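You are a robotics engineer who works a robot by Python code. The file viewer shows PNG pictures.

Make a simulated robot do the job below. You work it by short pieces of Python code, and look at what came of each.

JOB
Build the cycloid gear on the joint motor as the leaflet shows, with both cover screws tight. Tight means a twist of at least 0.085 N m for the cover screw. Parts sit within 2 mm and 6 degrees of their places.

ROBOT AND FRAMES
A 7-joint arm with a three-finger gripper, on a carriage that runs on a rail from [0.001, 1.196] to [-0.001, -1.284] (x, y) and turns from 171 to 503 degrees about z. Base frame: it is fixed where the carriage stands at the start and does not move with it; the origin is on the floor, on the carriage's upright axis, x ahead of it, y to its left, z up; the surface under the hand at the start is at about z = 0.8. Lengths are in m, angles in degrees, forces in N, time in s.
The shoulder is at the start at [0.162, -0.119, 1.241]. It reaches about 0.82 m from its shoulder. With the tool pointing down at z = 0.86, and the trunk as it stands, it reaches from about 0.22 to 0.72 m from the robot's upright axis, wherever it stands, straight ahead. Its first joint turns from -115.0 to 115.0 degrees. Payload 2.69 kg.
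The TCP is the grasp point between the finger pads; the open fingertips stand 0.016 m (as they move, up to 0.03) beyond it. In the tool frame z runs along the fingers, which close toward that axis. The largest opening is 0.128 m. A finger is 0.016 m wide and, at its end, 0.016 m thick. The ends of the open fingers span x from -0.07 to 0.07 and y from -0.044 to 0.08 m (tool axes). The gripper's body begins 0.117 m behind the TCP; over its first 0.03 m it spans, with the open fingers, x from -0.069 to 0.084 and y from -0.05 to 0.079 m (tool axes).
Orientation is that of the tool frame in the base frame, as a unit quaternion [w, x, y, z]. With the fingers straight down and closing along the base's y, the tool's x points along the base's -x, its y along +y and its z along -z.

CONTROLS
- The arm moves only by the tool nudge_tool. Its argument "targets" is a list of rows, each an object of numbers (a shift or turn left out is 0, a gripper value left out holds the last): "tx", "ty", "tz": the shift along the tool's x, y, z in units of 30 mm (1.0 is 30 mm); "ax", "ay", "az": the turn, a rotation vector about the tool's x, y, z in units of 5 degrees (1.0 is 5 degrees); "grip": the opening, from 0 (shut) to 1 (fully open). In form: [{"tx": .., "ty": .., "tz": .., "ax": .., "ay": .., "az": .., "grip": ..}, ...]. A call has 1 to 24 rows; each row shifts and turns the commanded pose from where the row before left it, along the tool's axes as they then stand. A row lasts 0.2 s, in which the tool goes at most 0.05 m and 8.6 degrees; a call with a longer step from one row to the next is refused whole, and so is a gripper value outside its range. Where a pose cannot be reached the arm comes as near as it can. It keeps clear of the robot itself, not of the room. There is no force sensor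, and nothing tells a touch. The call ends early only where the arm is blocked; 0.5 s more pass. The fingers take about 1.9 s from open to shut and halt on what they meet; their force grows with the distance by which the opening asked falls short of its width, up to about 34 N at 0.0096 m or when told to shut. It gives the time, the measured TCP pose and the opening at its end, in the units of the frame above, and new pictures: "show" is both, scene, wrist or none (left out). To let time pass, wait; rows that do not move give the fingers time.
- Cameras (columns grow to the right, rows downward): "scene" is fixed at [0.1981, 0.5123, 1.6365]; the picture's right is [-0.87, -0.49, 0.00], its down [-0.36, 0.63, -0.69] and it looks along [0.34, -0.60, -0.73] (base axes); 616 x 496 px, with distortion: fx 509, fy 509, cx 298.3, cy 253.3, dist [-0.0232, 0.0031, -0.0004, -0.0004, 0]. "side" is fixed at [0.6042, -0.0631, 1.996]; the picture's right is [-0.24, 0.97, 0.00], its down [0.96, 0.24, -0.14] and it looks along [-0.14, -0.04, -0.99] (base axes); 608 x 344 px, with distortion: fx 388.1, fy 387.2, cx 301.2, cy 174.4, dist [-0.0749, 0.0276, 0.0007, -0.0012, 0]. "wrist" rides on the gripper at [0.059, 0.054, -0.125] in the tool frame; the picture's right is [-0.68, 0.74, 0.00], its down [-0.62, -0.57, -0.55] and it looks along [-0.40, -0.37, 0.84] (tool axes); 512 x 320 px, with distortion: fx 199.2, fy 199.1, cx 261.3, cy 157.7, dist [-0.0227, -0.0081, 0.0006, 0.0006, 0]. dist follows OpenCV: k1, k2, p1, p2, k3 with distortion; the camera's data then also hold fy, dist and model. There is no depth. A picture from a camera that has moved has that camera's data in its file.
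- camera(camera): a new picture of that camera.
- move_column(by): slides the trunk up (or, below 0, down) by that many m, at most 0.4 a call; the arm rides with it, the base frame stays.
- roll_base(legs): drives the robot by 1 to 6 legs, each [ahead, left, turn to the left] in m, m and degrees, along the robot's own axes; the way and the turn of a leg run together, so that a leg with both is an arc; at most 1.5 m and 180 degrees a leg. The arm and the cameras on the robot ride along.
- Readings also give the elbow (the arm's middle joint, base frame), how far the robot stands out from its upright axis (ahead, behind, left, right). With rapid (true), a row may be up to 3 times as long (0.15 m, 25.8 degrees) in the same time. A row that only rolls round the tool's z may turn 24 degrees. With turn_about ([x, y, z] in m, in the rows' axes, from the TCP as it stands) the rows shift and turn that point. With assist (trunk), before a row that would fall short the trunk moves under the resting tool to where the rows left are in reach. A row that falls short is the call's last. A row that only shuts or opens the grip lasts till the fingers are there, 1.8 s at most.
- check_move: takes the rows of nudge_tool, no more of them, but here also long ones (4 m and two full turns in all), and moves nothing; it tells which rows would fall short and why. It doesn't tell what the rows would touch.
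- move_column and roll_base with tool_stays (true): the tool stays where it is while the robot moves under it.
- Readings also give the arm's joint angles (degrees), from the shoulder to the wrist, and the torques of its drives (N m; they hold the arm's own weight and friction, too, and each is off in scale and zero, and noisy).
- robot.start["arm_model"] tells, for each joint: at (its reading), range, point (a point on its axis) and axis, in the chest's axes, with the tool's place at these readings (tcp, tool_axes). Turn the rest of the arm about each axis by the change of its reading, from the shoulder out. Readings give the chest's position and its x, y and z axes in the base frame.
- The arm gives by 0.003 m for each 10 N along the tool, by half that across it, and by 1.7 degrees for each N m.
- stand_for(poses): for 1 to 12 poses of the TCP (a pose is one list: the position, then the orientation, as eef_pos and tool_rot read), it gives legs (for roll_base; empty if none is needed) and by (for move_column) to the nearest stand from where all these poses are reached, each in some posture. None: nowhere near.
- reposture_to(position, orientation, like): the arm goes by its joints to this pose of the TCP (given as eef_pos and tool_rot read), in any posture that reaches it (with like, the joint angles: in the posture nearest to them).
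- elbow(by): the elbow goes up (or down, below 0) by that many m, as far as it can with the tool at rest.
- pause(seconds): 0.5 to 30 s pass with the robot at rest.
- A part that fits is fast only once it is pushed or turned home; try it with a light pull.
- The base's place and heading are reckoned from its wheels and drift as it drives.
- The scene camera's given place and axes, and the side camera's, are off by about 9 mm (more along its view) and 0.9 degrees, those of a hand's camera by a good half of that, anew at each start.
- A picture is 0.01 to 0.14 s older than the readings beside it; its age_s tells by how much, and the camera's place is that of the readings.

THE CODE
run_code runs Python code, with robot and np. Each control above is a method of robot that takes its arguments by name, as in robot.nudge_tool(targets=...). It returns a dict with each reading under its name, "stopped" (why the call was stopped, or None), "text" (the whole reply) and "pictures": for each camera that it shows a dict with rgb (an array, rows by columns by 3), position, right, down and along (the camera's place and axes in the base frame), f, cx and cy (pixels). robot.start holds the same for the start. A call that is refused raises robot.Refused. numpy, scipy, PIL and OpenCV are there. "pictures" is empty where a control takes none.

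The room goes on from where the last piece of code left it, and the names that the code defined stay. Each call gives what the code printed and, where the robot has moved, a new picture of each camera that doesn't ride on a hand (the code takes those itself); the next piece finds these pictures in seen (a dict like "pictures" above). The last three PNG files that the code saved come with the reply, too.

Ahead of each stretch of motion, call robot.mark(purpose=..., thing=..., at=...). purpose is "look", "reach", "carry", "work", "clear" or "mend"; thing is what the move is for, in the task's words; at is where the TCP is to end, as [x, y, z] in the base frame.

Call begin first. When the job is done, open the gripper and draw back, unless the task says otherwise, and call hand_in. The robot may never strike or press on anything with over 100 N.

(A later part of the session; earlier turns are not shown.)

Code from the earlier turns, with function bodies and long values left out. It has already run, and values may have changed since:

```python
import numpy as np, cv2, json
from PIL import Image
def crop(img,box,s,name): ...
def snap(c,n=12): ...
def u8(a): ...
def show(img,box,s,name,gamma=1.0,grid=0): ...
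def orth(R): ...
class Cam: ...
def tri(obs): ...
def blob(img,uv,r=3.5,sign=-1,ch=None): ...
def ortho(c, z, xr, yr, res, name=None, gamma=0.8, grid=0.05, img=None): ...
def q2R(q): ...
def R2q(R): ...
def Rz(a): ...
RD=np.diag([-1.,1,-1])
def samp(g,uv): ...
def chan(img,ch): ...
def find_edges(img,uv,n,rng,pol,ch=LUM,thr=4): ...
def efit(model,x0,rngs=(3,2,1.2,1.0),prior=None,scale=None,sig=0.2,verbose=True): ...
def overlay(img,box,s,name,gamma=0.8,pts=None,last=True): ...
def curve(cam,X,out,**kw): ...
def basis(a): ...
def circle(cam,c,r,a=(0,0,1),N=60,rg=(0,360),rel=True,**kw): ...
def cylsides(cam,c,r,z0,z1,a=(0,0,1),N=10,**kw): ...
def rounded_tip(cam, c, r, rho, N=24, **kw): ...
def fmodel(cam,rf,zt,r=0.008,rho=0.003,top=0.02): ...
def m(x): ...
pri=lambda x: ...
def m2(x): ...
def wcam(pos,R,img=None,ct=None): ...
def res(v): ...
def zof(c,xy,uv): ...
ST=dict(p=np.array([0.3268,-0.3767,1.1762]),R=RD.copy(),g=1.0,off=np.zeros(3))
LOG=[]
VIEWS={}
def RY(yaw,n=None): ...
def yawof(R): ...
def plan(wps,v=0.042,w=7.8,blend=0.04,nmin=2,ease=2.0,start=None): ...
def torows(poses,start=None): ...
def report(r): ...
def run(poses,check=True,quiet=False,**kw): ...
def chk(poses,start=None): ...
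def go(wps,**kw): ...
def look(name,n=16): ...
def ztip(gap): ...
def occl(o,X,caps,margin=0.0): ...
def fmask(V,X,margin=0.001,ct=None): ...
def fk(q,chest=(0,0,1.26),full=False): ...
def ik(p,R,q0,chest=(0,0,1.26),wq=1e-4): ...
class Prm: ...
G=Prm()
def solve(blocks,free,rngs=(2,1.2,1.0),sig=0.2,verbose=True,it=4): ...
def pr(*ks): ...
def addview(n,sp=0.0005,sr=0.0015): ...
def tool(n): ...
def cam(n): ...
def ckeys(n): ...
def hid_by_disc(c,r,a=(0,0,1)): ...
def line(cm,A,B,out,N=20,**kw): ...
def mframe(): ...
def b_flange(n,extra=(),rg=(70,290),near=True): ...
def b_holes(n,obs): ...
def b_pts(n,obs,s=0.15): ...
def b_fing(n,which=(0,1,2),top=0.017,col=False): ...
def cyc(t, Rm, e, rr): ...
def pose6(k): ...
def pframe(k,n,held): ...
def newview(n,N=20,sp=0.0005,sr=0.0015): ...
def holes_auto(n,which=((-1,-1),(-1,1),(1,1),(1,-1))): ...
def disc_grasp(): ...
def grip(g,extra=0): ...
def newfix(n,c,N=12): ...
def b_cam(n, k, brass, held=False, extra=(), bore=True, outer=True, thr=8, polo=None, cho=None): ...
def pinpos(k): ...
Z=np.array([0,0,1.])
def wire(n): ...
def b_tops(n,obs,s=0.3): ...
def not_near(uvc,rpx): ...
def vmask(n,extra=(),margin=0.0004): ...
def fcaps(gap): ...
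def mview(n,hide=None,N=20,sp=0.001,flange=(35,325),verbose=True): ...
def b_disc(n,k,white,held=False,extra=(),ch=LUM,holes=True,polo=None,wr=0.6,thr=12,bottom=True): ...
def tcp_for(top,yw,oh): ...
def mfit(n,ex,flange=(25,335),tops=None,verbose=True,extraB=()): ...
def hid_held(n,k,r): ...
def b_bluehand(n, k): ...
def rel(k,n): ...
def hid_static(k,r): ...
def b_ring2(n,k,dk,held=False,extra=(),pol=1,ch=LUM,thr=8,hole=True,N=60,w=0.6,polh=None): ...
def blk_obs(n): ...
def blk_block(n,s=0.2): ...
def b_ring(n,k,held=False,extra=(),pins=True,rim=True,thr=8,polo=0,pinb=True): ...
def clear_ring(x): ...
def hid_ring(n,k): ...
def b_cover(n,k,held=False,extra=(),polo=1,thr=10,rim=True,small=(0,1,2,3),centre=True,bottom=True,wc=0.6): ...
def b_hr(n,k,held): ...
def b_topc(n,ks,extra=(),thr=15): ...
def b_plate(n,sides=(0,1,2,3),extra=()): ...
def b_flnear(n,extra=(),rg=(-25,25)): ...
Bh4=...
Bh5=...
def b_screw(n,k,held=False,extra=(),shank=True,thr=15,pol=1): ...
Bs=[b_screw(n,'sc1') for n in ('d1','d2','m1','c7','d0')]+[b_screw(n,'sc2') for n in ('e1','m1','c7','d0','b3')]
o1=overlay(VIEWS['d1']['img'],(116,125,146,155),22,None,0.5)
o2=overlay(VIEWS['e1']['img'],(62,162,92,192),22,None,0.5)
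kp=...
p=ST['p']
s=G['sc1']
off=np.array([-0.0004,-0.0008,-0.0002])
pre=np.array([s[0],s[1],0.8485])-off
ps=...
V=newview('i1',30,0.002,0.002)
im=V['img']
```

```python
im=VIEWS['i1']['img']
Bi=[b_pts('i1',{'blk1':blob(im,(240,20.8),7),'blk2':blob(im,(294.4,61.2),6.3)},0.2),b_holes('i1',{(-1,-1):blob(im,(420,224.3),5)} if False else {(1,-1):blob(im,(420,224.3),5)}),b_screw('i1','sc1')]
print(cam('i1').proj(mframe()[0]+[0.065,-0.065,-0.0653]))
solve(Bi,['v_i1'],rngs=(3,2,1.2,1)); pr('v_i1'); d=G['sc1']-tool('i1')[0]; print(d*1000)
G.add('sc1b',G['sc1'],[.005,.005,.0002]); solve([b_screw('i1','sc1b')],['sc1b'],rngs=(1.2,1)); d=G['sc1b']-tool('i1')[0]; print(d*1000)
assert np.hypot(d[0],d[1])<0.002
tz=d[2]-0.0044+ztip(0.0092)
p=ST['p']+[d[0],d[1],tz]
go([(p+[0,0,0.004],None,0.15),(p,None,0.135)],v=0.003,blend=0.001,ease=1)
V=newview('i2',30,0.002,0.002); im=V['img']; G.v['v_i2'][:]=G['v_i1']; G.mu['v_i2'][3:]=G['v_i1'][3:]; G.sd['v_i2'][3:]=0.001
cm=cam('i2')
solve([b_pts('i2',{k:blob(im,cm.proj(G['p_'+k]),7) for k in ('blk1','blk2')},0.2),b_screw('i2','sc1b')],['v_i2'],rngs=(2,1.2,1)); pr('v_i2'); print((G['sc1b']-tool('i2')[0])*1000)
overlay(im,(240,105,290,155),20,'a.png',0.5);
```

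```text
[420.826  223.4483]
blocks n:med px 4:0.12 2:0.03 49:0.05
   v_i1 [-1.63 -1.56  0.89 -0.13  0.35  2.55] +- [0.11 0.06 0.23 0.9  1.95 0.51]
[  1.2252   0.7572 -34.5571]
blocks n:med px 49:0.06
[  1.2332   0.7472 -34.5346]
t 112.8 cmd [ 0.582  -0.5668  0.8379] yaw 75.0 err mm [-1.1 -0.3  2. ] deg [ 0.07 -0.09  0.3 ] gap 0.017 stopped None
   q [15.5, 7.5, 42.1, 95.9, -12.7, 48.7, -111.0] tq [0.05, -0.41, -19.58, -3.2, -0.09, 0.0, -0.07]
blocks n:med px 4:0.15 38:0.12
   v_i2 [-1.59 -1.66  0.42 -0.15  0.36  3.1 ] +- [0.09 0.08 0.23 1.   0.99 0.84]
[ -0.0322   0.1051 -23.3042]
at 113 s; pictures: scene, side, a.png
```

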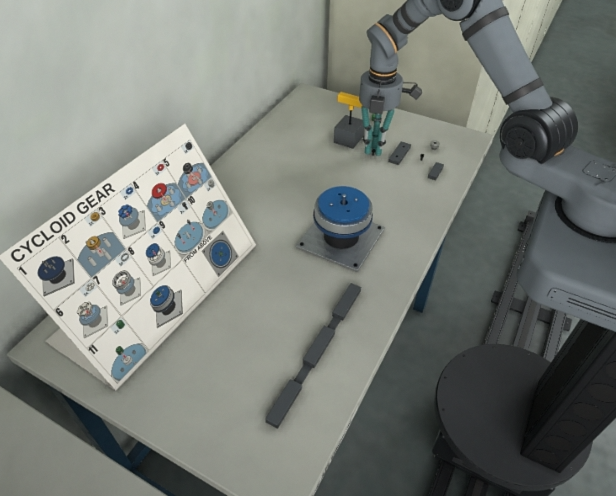

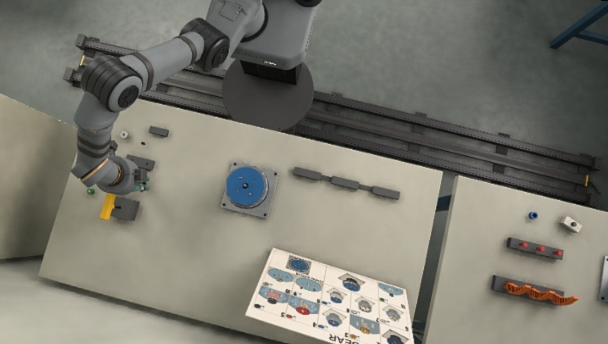

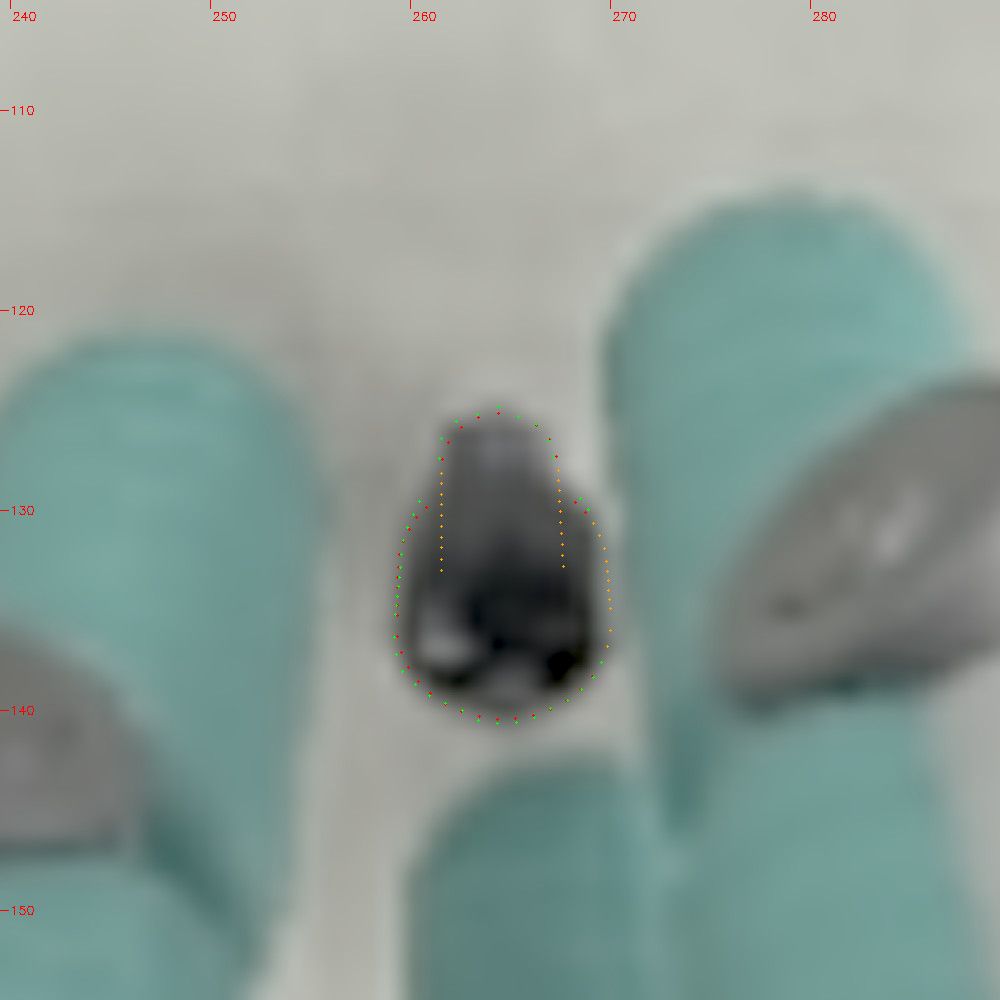

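```python
grip(0.0032/0.128)
V=newview('i3',30,0.002,0.002); im=V['img']; G.v['v_i3'][:]=G['v_i2']
G.add('sch',[0,0,-0.0233,0,0],[.0003,.0003,.002,.05,.05])
solve([b_screw('i3','sch',True)],['sch'],rngs=(1.5,1.2,1)); pr('sch')
o1=overlay(im,(245,110,285,150),18,None,0.5); o2=show(im,(245,110,285,150),18,None,0.5); Image.fromarray(np.hstack([o1,o2])).save('a.png')
```

```text
t 113.6 cmd [ 0.582  -0.5668  0.8379] yaw 75.0 err mm [-1.1 -0.3  2. ] deg [ 0.07 -0.09  0.3 ] gap 0.0099 stopped None
   q [15.5, 7.5, 42.1, 95.9, -12.7, 48.7, -111.0] tq [-0.09, -0.38, -19.41, -3.43, -0.08, 0.01, -0.02]
blocks n:med px 12:0.04
   sch [  0.02  -0.04 -22.28  14.16  -1.48] +- [ 0.25  0.25  0.62 16.86 16.75]
at 114 s; pictures: scene, side, a.png
```

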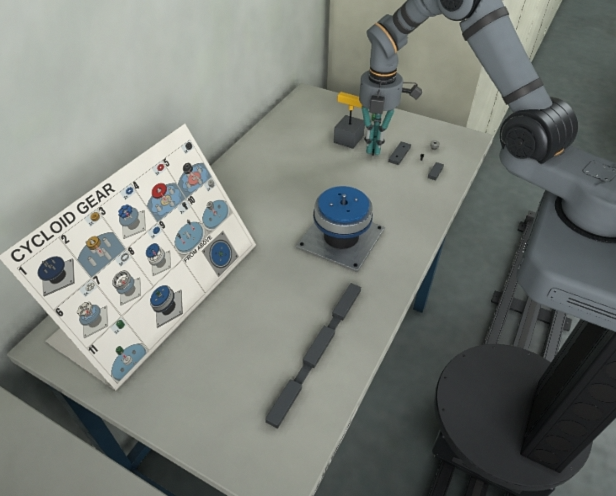

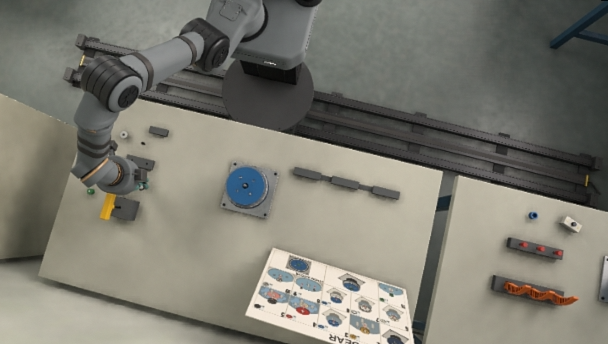

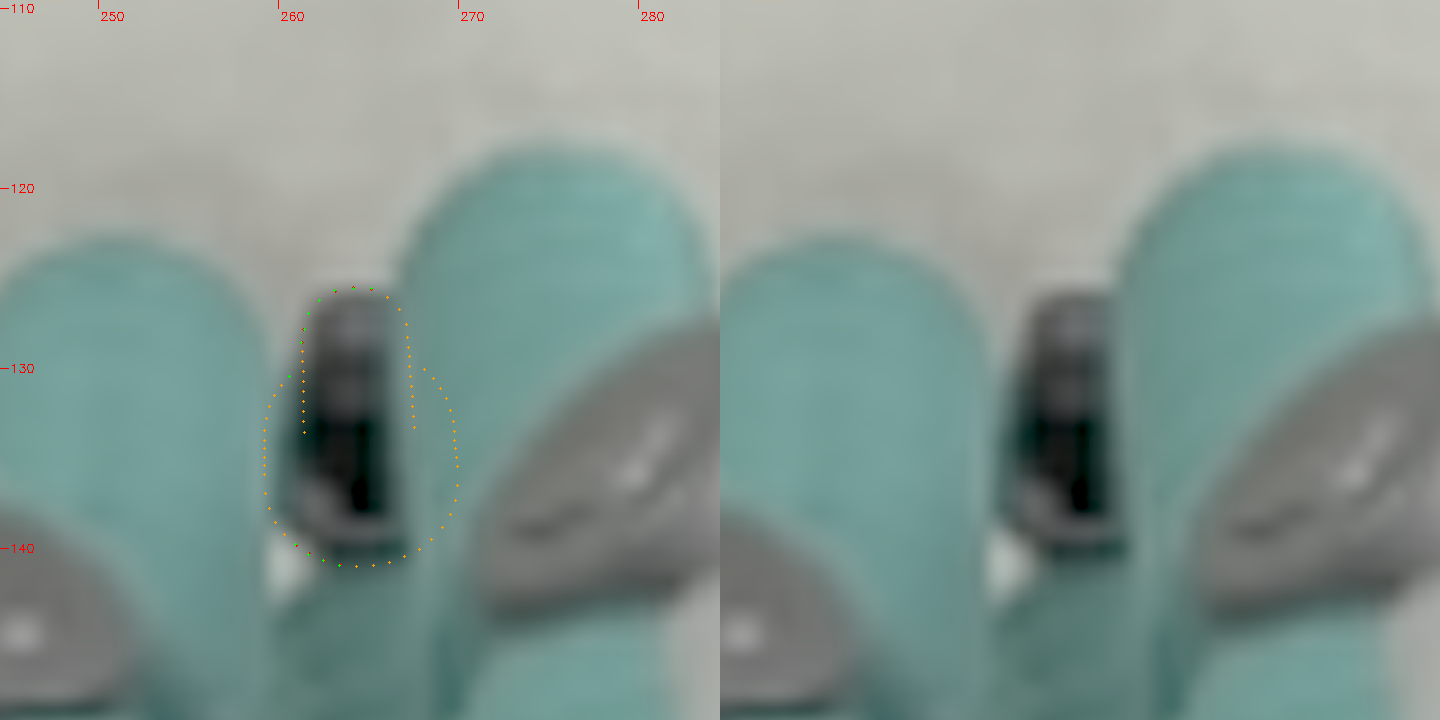

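```python
p=ST['p']; H1=pinpos('t+-'); H2=pinpos('t-+'); zc=G['cv2'][2]; print(H1,H2,zc)
off=np.array([-0.0006,-0.0008,0.0003])
hov=np.array([H1[0],H1[1],zc+0.0035+0.040])-off
robot.mark(purpose='carry',thing='first cover screw into its hole',at=[hov[0],hov[1],0.939])
ps=plan([(p+[-0.002,0.002,0.07],RY(85),None),([0.555,-0.40,0.975],RY(120),None),([hov[0],hov[1],0.97],RY(155),None),(hov,None,None)],v=[0.025,0.042,0.035,0.009],blend=[0.03,0.05,0.01])
print(len(ps),chk(ps)['text']); run(ps)
V=newview('i4',30,0.001); G.v['v_i4'][:3]=off; im=V['img']
def sview(n,verbose=True,rngs=(3,2,1.2,1),small=None):
    ex=[lambda cm,X:~occl(cm.p,X,[(pinpos('sh')+Z*0.034,pinpos('sh')+Z*0.053,0.005)])]
    def Bs():
        L=[b_cover(n,'cv2',polo=0,centre=False,small=() if small is None else small,bottom=False,extra=ex),b_topc(n,['sh','s++','s--']),b_flange(n,rg=(30,46),near=False),b_flange(n,rg=(314,330),near=False)]
        h=holes_auto(n); h={k:v for k,v in h.items() if hid_by_disc(mframe()[0]+Z*0.0265,0.066)(cam(n),(mframe()[0]+[k[0]*0.065,k[1]*0.065,-0.065])[None])[0]}
        if h: L.append(b_holes(n,h))
        return L
    solve(Bs(),['v_'+n],rngs=rngs[:2],verbose=False); b=Bs(); solve(b,['v_'+n],rngs=rngs[2:],verbose=verbose); VIEWS[n]['B']=b
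    if verbose: pr('v_'+n)
    return tool(n)[0]
t=sview('i4'); print('tool-hole',(t-[H1[0],H1[1],zc])*1000)
cm=cam('i4'); tip=t+tool('i4')[1]@np.array([0,0,0.040])
overlay(im,(185,50,345,200),7,'a.png',0.8,pts=[circle(cm,[H1[0],H1[1],zc],0.0033,N=20)['uv']]); overlay(im,(245,110,285,150),22,'b.png',0.6,last=False,pts=[circle(cm,[H1[0],H1[1],zc],0.0033,N=20)['uv'],circle(cm,tip,0.0027,N=12)['uv']]);
```

```text
[ 0.5394 -0.2639  0.8725] [ 0.5005 -0.2249  0.8725] 0.9067428015150291
16 every row is in reach
t 117.1 cmd [ 0.54   -0.2631  0.9499] yaw 155.0 err mm [-1.7 -0.5  2.1] deg [ 0.    0.   -0.07] gap 0.0099 stopped None
   q [0.9, -19.4, 19.8, 105.8, -17.4, 63.8, -153.5] tq [0.28, -0.62, -15.08, -3.68, -0.05, -0.13, -0.04]
blocks n:med px 38:0.22 8:0.63 70:0.21 70:0.13 4:0.35
   v_i4 [-0.85 -0.12  1.   -2.28 -0.04 -1.82] +- [0.11 0.1  0.23 1.12 1.09 1.05]
tool-hole [-0.2474  0.6752 44.1989]
at 117 s; pictures: scene, side, a.png, b.png
```

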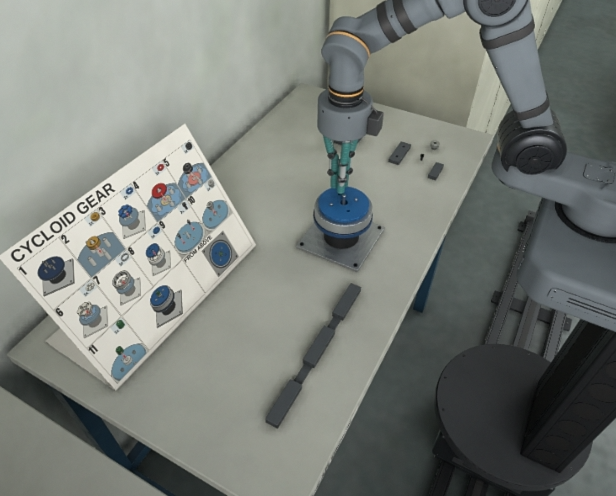

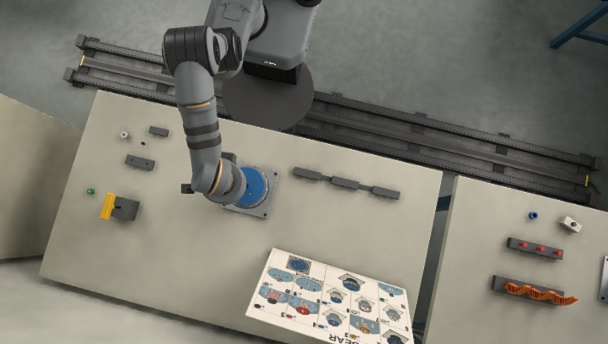

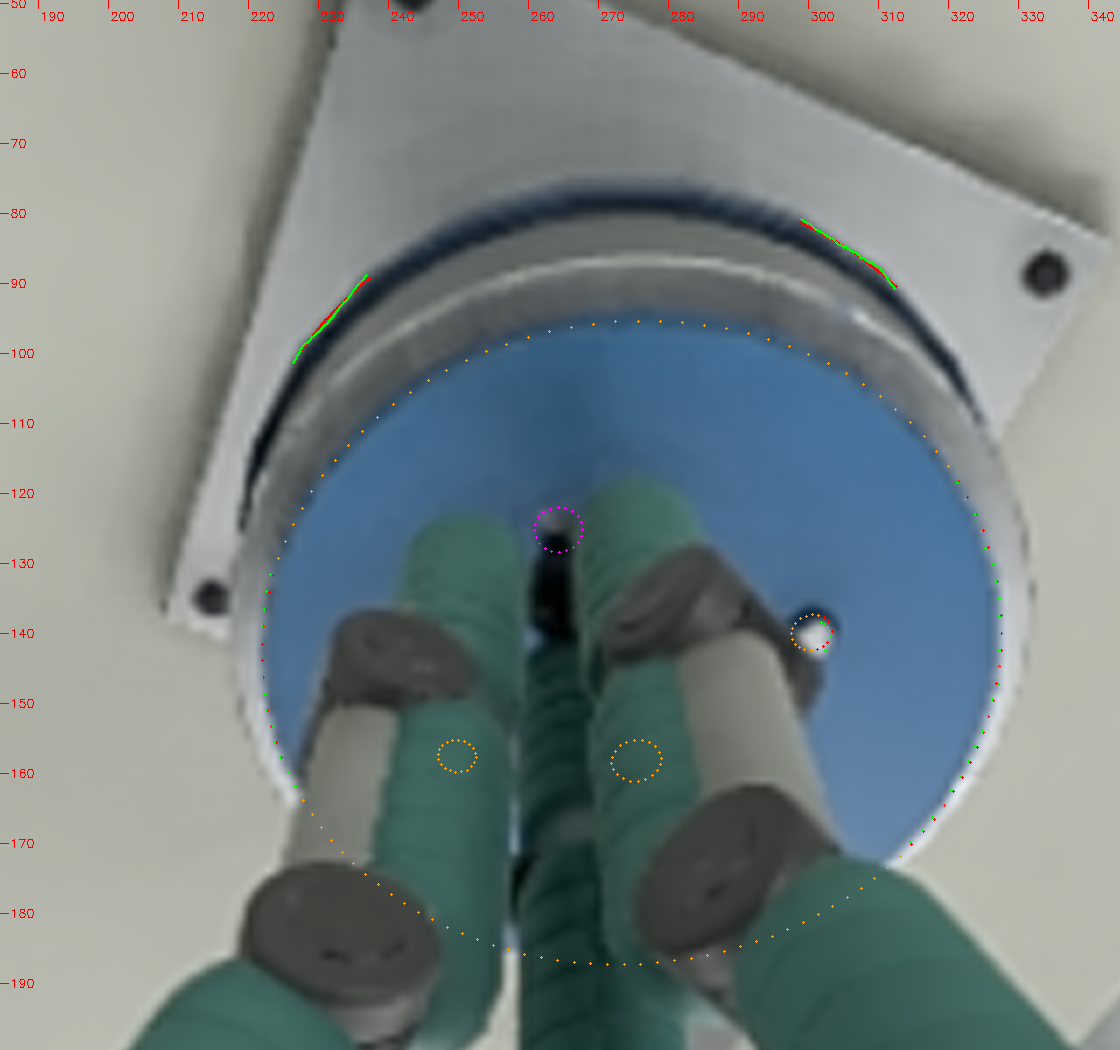

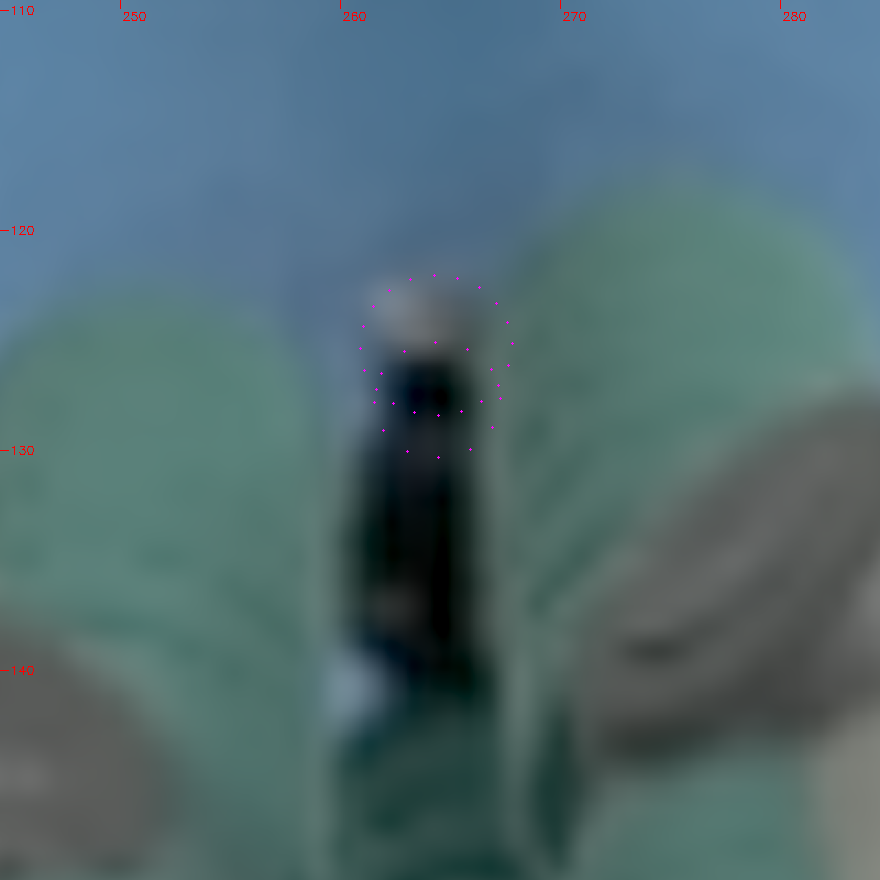

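```python
def b_fl2(n,extra=(),rg=(-60,60)):
    def fn(G):
        cm=cam(n); o,R=mframe(); d=G['mdim']; mk=vmask(n,extra); L=[]
        for zz,sel in ((0,-1),(d[3],1)):
            c=circle(cm,o-[0,0,zz],d[0],N=48,rg=rg,pol=1,w=0.35,thr=15); u=(c['X']-o)*[1,1,0]/d[0]; v=cm.p-c['X']; f=(u*v).sum(1)/np.linalg.norm(v,axis=1)
            c['mask']=lambda X,f=f,sel=sel:mk(X)&(f*sel>0.02)&hid_by_disc(o+Z*0.026,0.0625)(cm,X); L.append(c)
        return L
    return (ckeys(n)+['mot','mdim'],fn)
cal=['m1','b3','c3','c4','c5','c7','d0','d4','e3','e4']
solve([b_plate(n) for n in cal],['pl'],rngs=(2,1.2,1)); pr('pl')
def holes2(n):
    cm=cam(n); o,R=mframe(); d=G['mdim']; obs={}
    for sx,sy in ((-1,-1),(-1,1),(1,1),(1,-1)):
        X=o+R@np.array([sx*d[2],sy*d[2],-d[1]]); ring=X+0.0052*np.array([[np.cos(a),np.sin(a),0] for a in np.linspace(0,6.28,12)])
        uv=cm.proj(X); ur=cm.proj(ring)
        if ((X-cm.p)@cm.R[2])<0 or ur.min()<6 or ur[:,0].max()>505 or ur[:,1].max()>313: continue
        if not vmask(n,[hid_by_disc(o,0.064),hid_by_disc(o+Z*0.026,0.061),hid_by_disc(o+Z*0.034,0.054),hid_by_disc(o-[0,0,0.03],0.04)],0.0)(ring).all(): continue
        obs[(sx,sy)]=blob(cm.img,uv,np.linalg.norm(ur-uv,axis=1).max()*0.9+1)
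    return obs
def sview(n,verbose=True,rngs=(3,2,1.2,1),small=None,tops=('sh','s++','s--'),ex2=()):
    ex=[lambda cm,X:~occl(cm.p,X,[(pinpos('sh')+Z*0.034,pinpos('sh')+Z*0.053,0.005)])]+list(ex2)
    def Bs():
        L=[b_cover(n,'cv2',polo=0,centre=False,small=() if small is None else small,bottom=False,extra=ex),b_topc(n,tops,ex2),b_fl2(n),b_plate(n)]
        h=holes2(n)
        if h: L.append(b_holes(n,h))
        return L
    solve(Bs(),['v_'+n],rngs=rngs[:2],verbose=False); b=Bs(); solve(b,['v_'+n],rngs=rngs[2:],verbose=verbose); VIEWS[n]['B']=b
    if verbose: pr('v_'+n)
    return tool(n)[0]
t=sview('h5'); t=sview('i4'); print('tool-hole',(t-[H1[0],H1[1],zc])*1000,list(holes2('i4')))
cm=cam('i4')
overlay(im,(195,25,355,185),7,'a.png',0.8,pts=[circle(cm,[H1[0],H1[1],zc],0.0033,N=20)['uv']]);
```

```text
blocks n:med px 45:0.12 50:0.17 17:0.39 17:0.24 17:0.38 15:0.29 13:0.43 51:0.14 18:0.14 16:0.17
   pl [75.21 -2.52] +- [0.09 0.49]
blocks n:med px 72:0.12 59:0.13 27:0.38 38:0.19 4:0.08
   v_h5 [-0.16 -0.75  0.34 -1.31  1.38 -1.07] +- [0.08 0.08 0.11 0.8  0.83 0.84]
blocks n:med px 38:0.25 9:0.18 42:0.30 28:0.36 4:0.17
   v_i4 [-0.73 -0.88  0.75  0.39  0.37 -3.13] +- [0.14 0.15 0.23 1.16 1.06 0.97]
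tool-hole [-0.1341 -0.0776 43.9501] [(-1, -1), (1, -1)]
at 117 s; pictures: a.png
```

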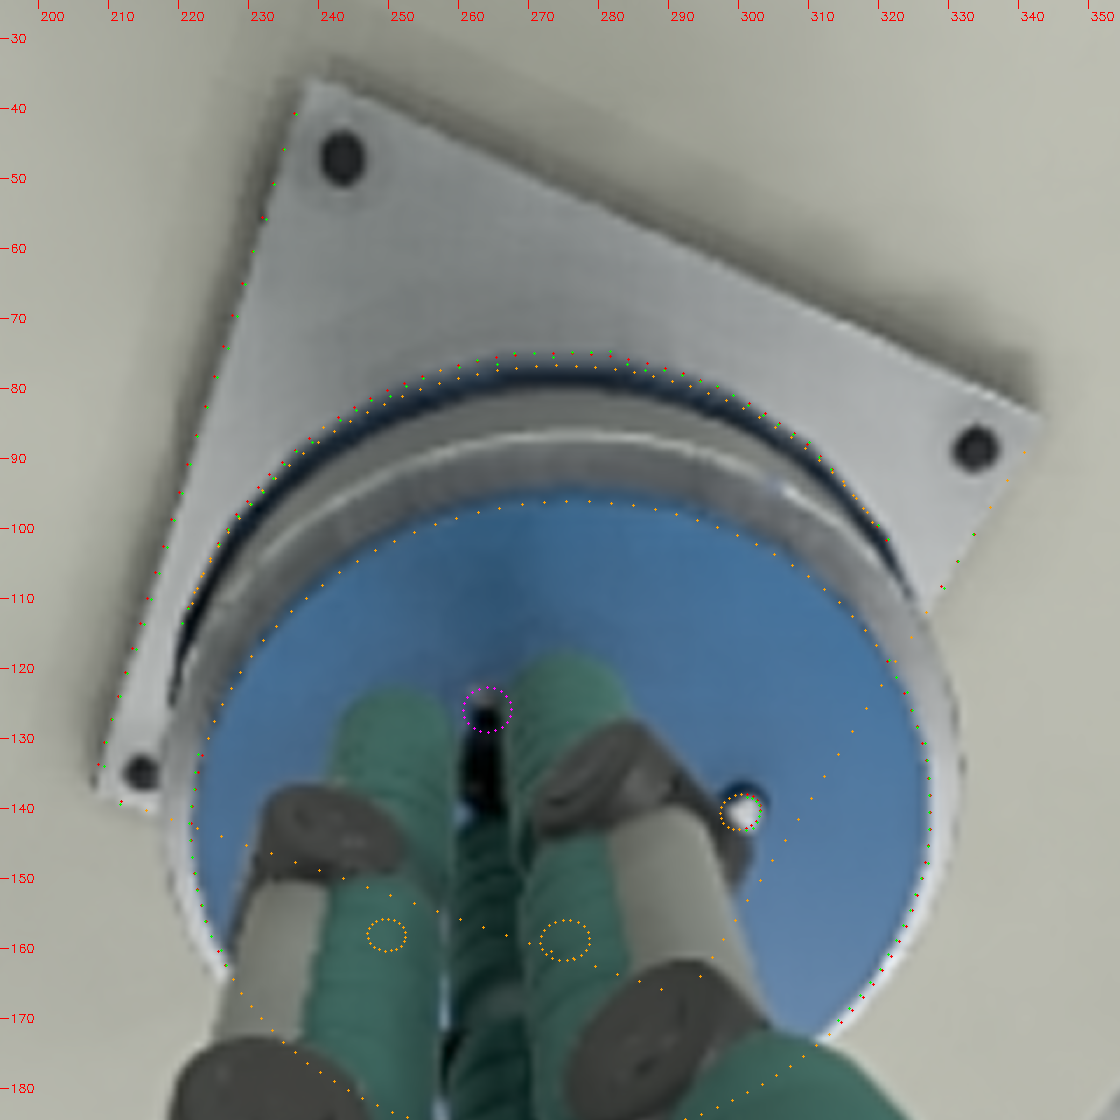

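```python
p=ST['p']+[0.0001,0.0001,-0.0132]
go([(p,None,None)],v=0.0025,ease=1)
def snext(n,prev,H,N=24,**kw):
    V=newview(n,N,0.002); G.v['v_'+n][:]=G['v_'+prev]; t=sview(n,**kw); print('tool-hole',np.round((t-[H[0],H[1],zc])*1000,2)); return V
V=snext('i5','i4',H1); im=V['img']
show(im,(245,110,285,150),18,'a.png',0.6,10);
```

```text
t 118.7 cmd [ 0.5401 -0.263   0.9367] yaw 155.0 err mm [-0.7 -2.4  3.3] deg [ 0.    0.   -0.07] gap 0.0099 stopped None
   q [1.1, -19.6, 21.0, 107.3, -16.3, 60.5, -152.4] tq [0.87, -0.56, -13.09, -3.41, -0.11, -0.01, -0.03]
blocks n:med px 36:0.23 13:0.19 41:0.39 26:0.45 4:0.14
   v_i5 [-0.72 -0.98  1.81  1.1   0.24 -2.8 ] +- [0.12 0.14 0.21 1.13 1.03 0.96]
tool-hole [-0.02 -0.08 31.81]
at 119 s; pictures: scene, side, a.png
```

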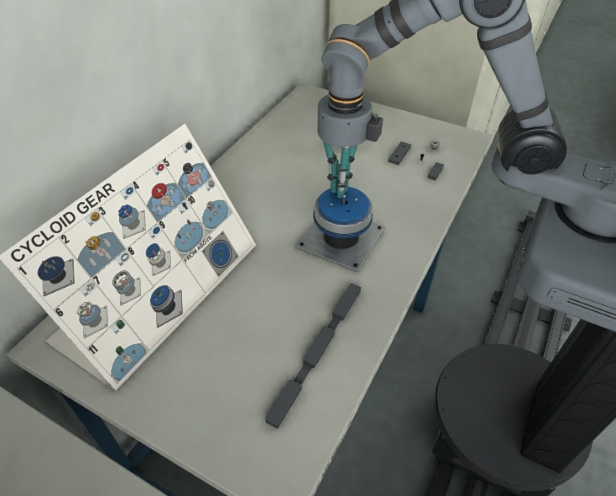

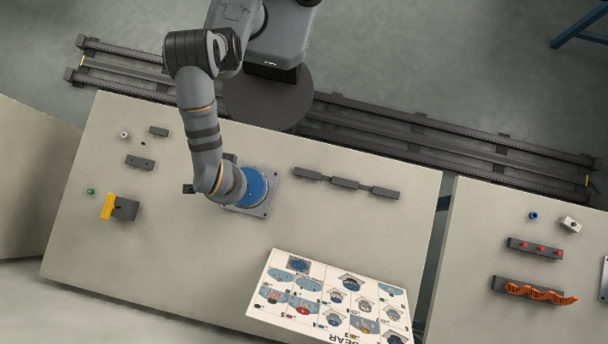

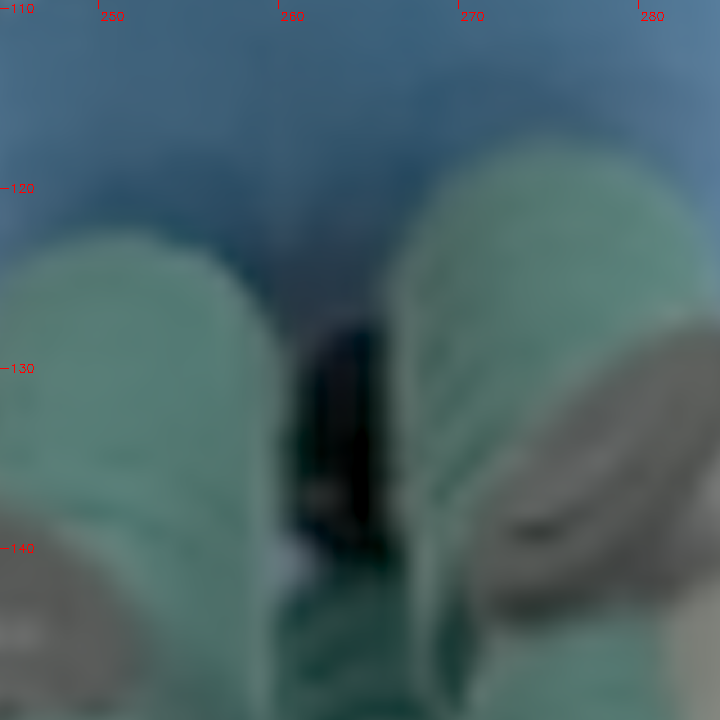

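```python
def roll(deg,step=20,g=None,quiet=False):
    """clockwise from above for deg>0; pure rolls"""
    n=max(1,int(np.ceil(abs(deg)/step))); w=np.ones(n+2) if n>2 else np.ones(n)
    if n>2: w[0]=w[-1]=0.4; w[1]=w[-2]=0.8
    a=deg*w/w.sum(); g=ST['g'] if g is None else g
    rows=[dict(az=float(x/5),grip=float(g)) for x in a]
    assert np.abs(a).max()<=24 and len(rows)<=24
    r=robot.nudge_tool(targets=rows); ST['R']=ST['R']@Rz(deg); ST['g']=g; ST['r']=r; LOG.append((ST['p'].copy(),ST['R'].copy(),g,r))
    if r['stopped']: print('STOPPED',r['text']); report(r); raise RuntimeError('stopped')
    if not quiet: report(r)
    return r
robot.mark(purpose='work',thing='first cover screw, turning it in',at=list(ST['p']))
roll(160)
V=snext('i6','i5',H1); im=V['img']
overlay(im,(185,40,345,200),6,'a.png',0.8); show(im,(245,110,285,150),18,'b.png',0.6,10);
```

```text
t 121.0 cmd [ 0.5401 -0.263   0.9367] yaw -5.0 err mm [-0.6 -2.5  2.9] deg [-0.11  0.   -0.27] gap 0.0099 stopped None
   q [-21.4, 13.4, 20.5, 108.3, -16.0, 59.9, -2.5] tq [-0.53, -0.01, -13.94, -3.32, -0.15, -0.09, -0.03]
blocks n:med px 58:0.29 55:0.21 0:0.00 26:0.39
   v_i6 [-0.89 -0.71  1.9   0.34  0.16 -0.41] +- [0.08 0.08 0.2  1.23 1.32 1.36]
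tool-hole [-0.19  0.19 31.9 ]
at 121 s; pictures: scene, side, a.png, b.png
```

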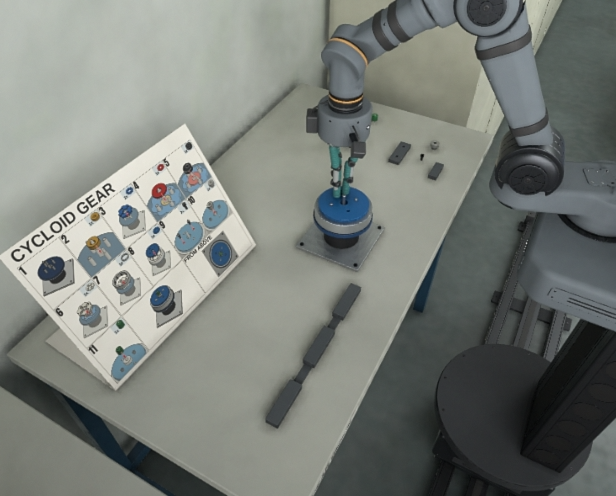

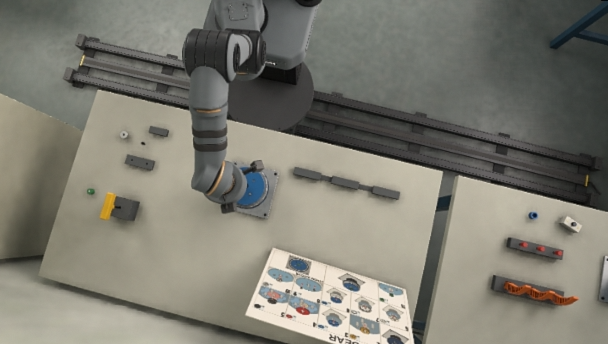

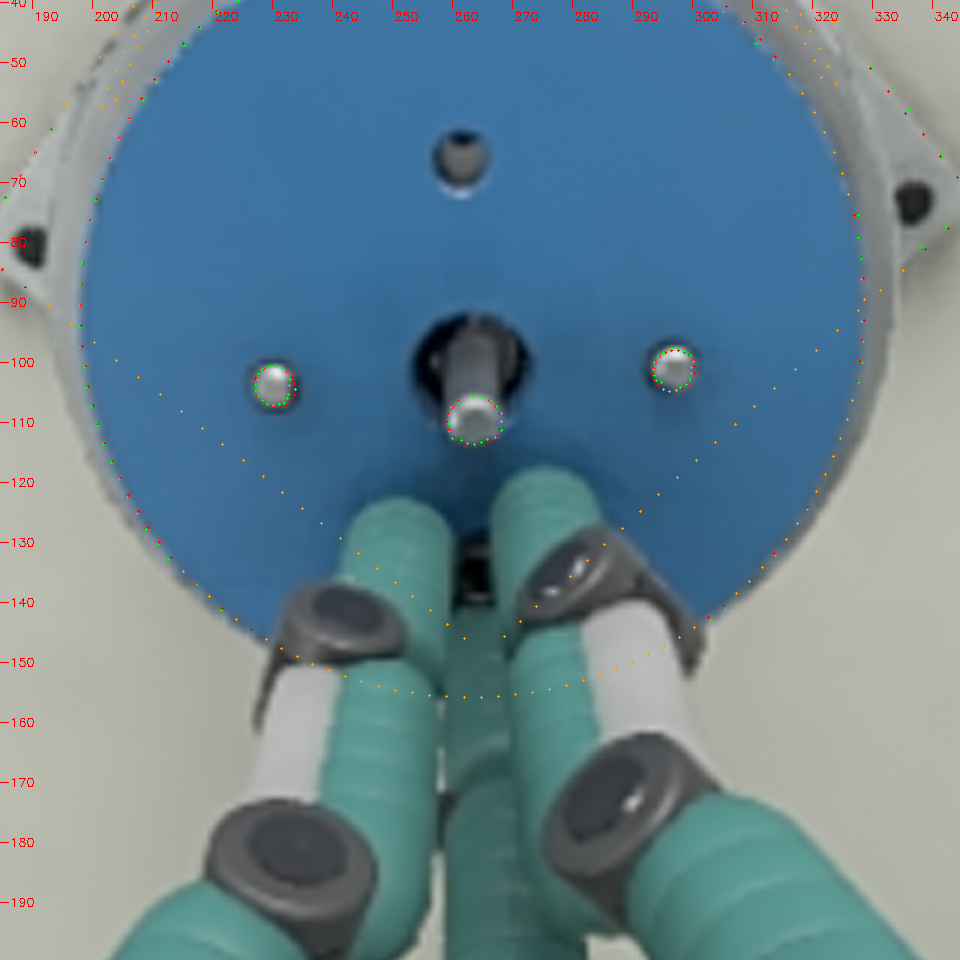

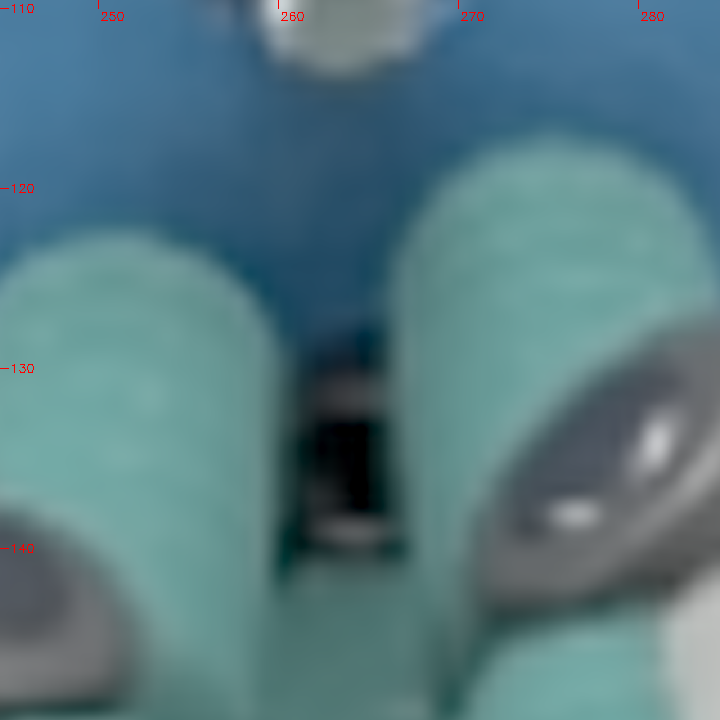

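```python
roll(164)
V=snext('i7','i6',H1); im=V['img']
overlay(im,(185,30,345,190),6,'a.png',0.8); show(im,(245,110,285,150),18,'b.png',0.6,10);
```

```text
t 123.5 cmd [ 0.5401 -0.263   0.9367] yaw -169.0 err mm [-1.6 -0.6  2.7] deg [-0.22 -0.14 -0.33] gap 0.0099 stopped None
   q [-42.6, 42.6, 25.2, 100.5, -17.4, 63.6, 152.3] tq [0.67, -0.77, -14.4, -3.36, -0.06, 0.41, -0.07]
blocks n:med px 33:0.29 1:0.69 41:0.16 30:0.22 4:0.19
   v_i7 [-0.45 -0.91  1.2  -3.14  2.2  -4.19] +- [0.14 0.14 0.24 1.12 1.2  0.95]
tool-hole [ 0.25 -0.01 31.2 ]
at 124 s; pictures: scene, side, a.png, b.png
```

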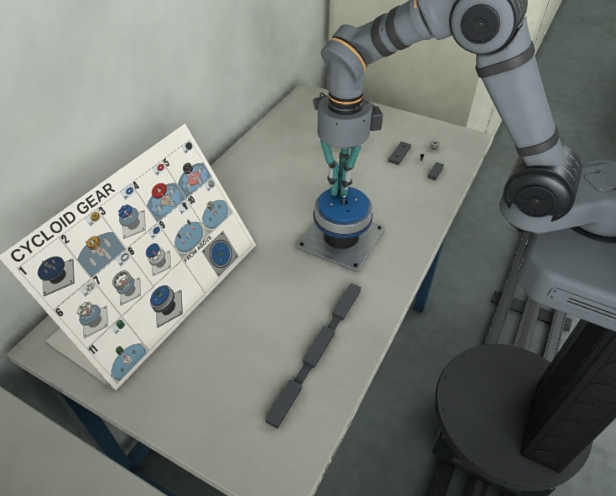

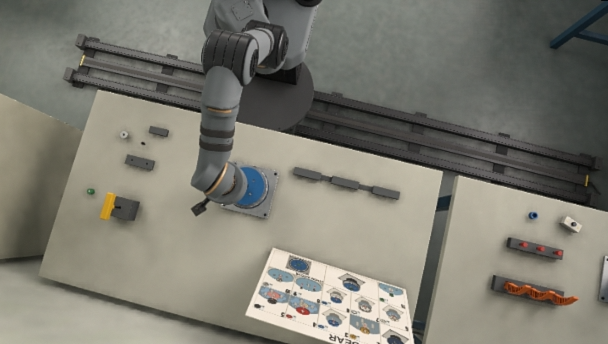

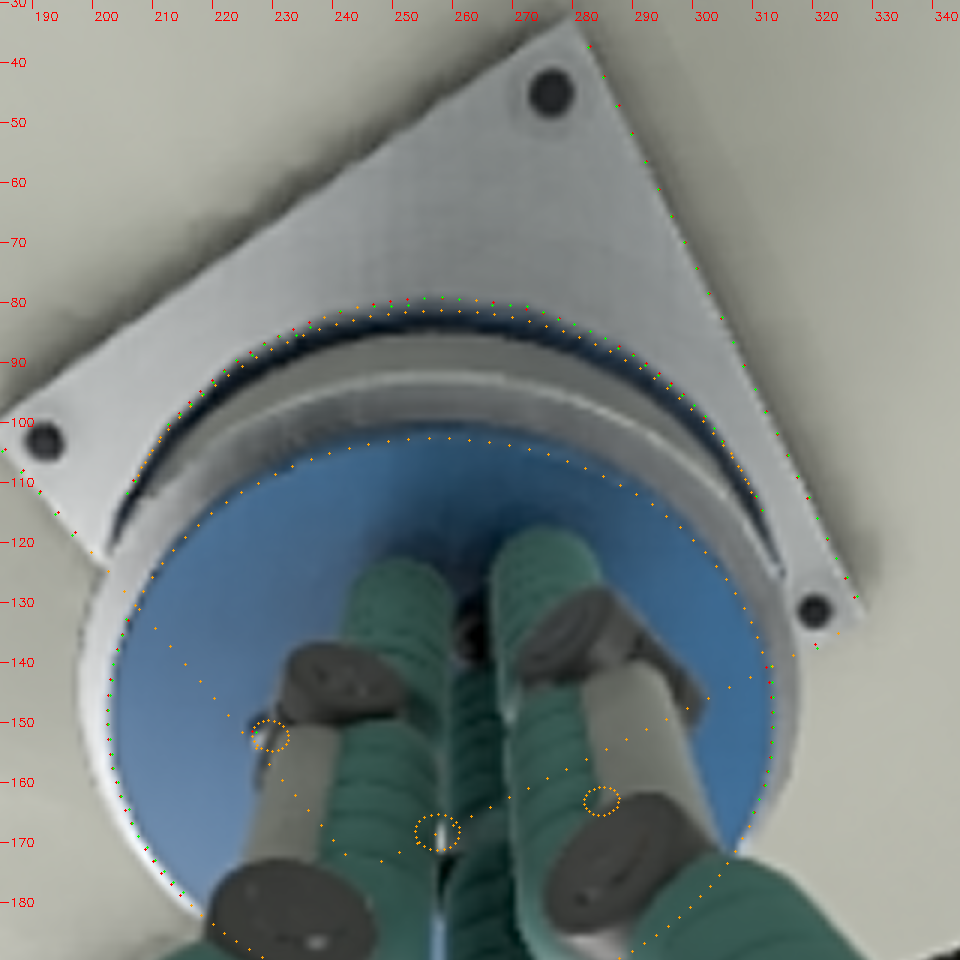

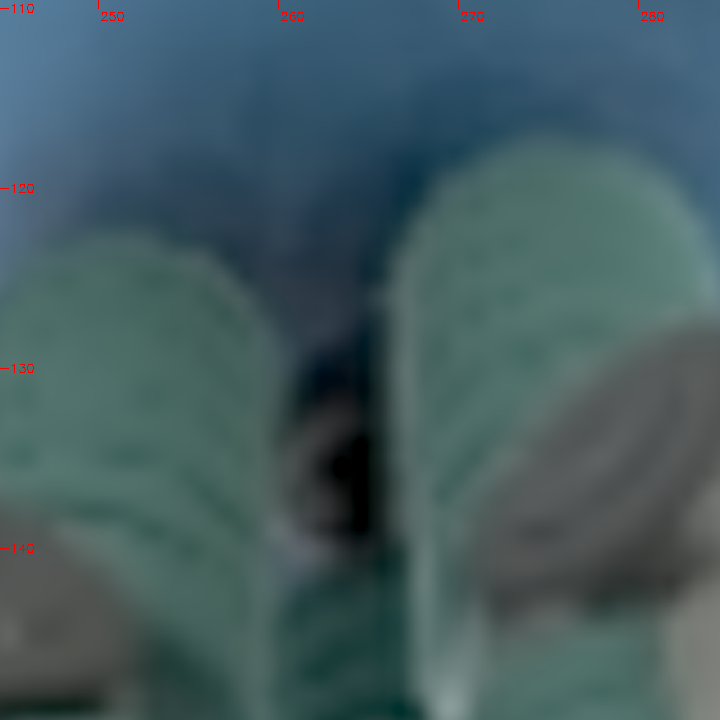

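```python
GO=0.014/0.128; GC=0.0032/0.128
grip(GO); roll(-330,step=22)
V=snext('i8','i5',H1); im=V['img']
def head(n,H,k='hd'):
    G.add(k,[H[0],H[1],zc+0.007],[.00015,.00015,.003])
    def fn(G):
        cm=cam(n); d=G['sd']; o=G[k]; mk=vmask(n,(),0.0)
        return [circle(cm,o-Z*0.0003,d[0],N=24,rg=(100,260),mask=mk,pol=1,thr=6,w=0.7),circle(cm,o-Z*(d[1]-0.0002),d[0],N=24,rg=(-70,70),mask=mk,pol=1,thr=6,w=0.7)]
    solve([(ckeys(n)+[k],fn)],[k],rngs=(2,1.2,1)); print('head top above cover',np.round((G[k]-[H[0],H[1],zc])*1000,2))
head('i8',H1)
o1=overlay(im,(245,110,285,150),18,None,0.6); o2=show(im,(245,110,285,150),18,None,0.6); Image.fromarray(np.hstack([o1,o2])).save('a.png')
```

```text
t 124.1 cmd [ 0.5401 -0.263   0.9367] yaw -169.0 err mm [-1.5 -0.   1.9] deg [-0.23 -0.02  0.02] gap 0.0137 stopped None
   q [-42.5, 42.6, 25.3, 100.6, -17.2, 63.4, 152.0] tq [0.49, -0.73, -16.29, -3.98, -0.1, -0.01, -0.08]
t 128.0 cmd [ 0.5401 -0.263   0.9367] yaw 161.0 err mm [-0.6  0.7  1.3] deg [-0.11  0.02  0.11] gap 0.0137 stopped None
   q [-0.7, -17.3, 20.9, 107.8, -16.3, 60.1, -159.1] tq [0.34, -0.57, -14.75, -3.65, -0.1, -0.05, -0.06]
blocks n:med px 37:0.14 7:0.43 41:0.31 27:0.39 4:0.09
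   v_i8 [-0.83 -0.44  0.63  0.22  1.04 -1.24] +- [0.12 0.14 0.19 1.16 1.05 0.94]
tool-hole [-0.13  0.46 30.63]
blocks n:med px 32:0.19
head top above cover [0.07 0.02 8.8 ]
at 128 s; pictures: scene, side, a.png
```

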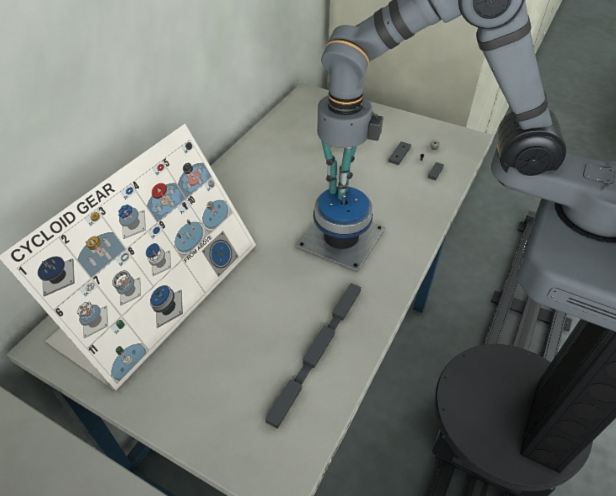

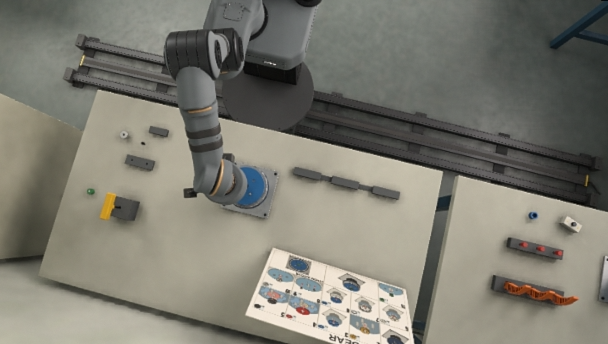

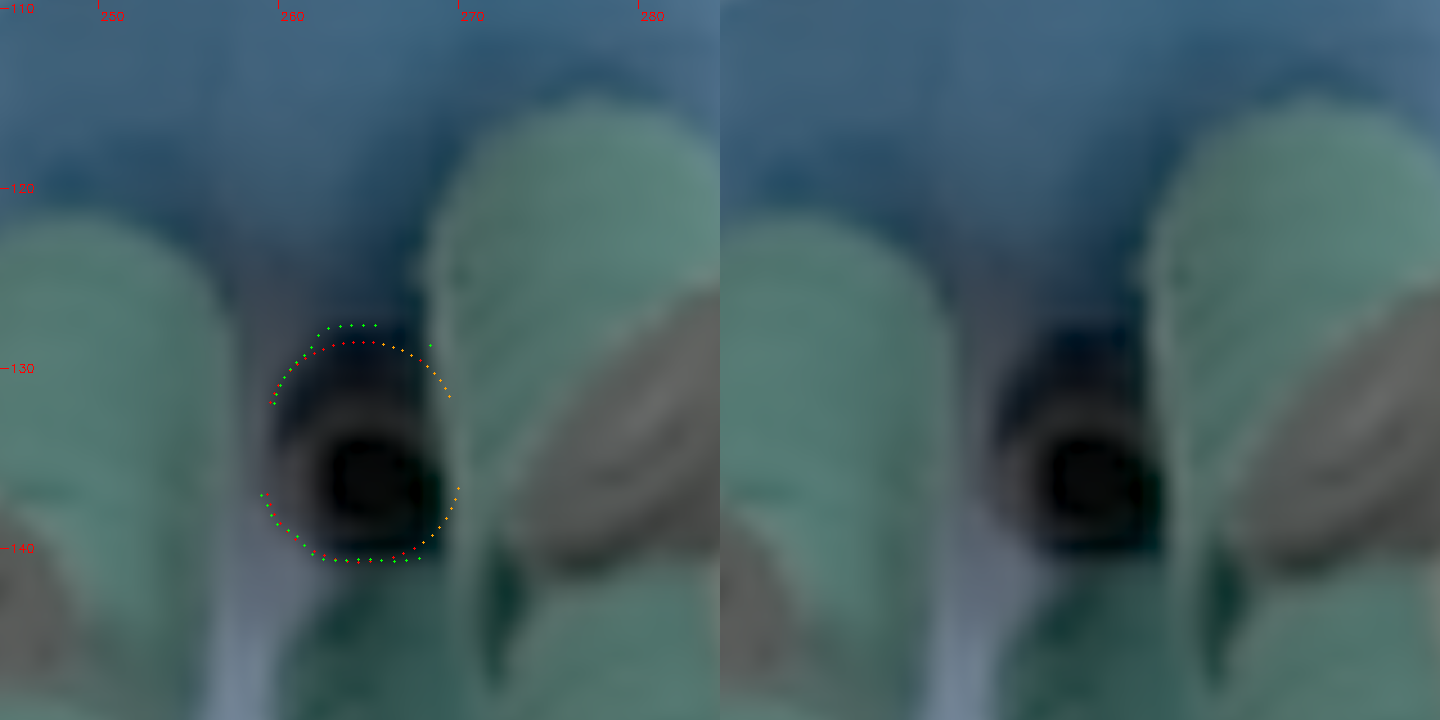

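```python
def stroke(deg,feed,g=GC):
    run([(ST['p'],ST['R'],g)],quiet=True)
    if feed:
        R1=ST['R']@Rz(4); R2=ST['R']@Rz(12)
        run([(ST['p']-[0,0,feed/2],R1,g),(ST['p']-[0,0,feed],R2,g)],quiet=True); deg-=12
    return roll(deg,step=21)
stroke(330,0.0007)
V=snext('i9','i7',H1); im=V['img']
show(im,(245,110,285,150),18,'a.png',0.6,10);
```

```text
t 133.4 cmd [ 0.5401 -0.263   0.936 ] yaw -169.0 err mm [ 0.2 -1.4  2.2] deg [ 0.    0.   -0.22] gap 0.0096 stopped None
   q [-42.3, 42.3, 25.3, 100.5, -17.3, 63.6, 152.1] tq [-0.49, -0.37, -16.69, -3.86, -0.15, -0.2, -0.05]
blocks n:med px 34:0.22 4:0.41 41:0.35 29:0.17 4:0.13
   v_i9 [-0.75 -0.62  0.4  -2.24  2.63 -1.56] +- [0.15 0.14 0.22 1.11 1.2  0.92]
tool-hole [-0.05  0.28 29.7 ]
at 133 s; pictures: scene, side, a.png
```

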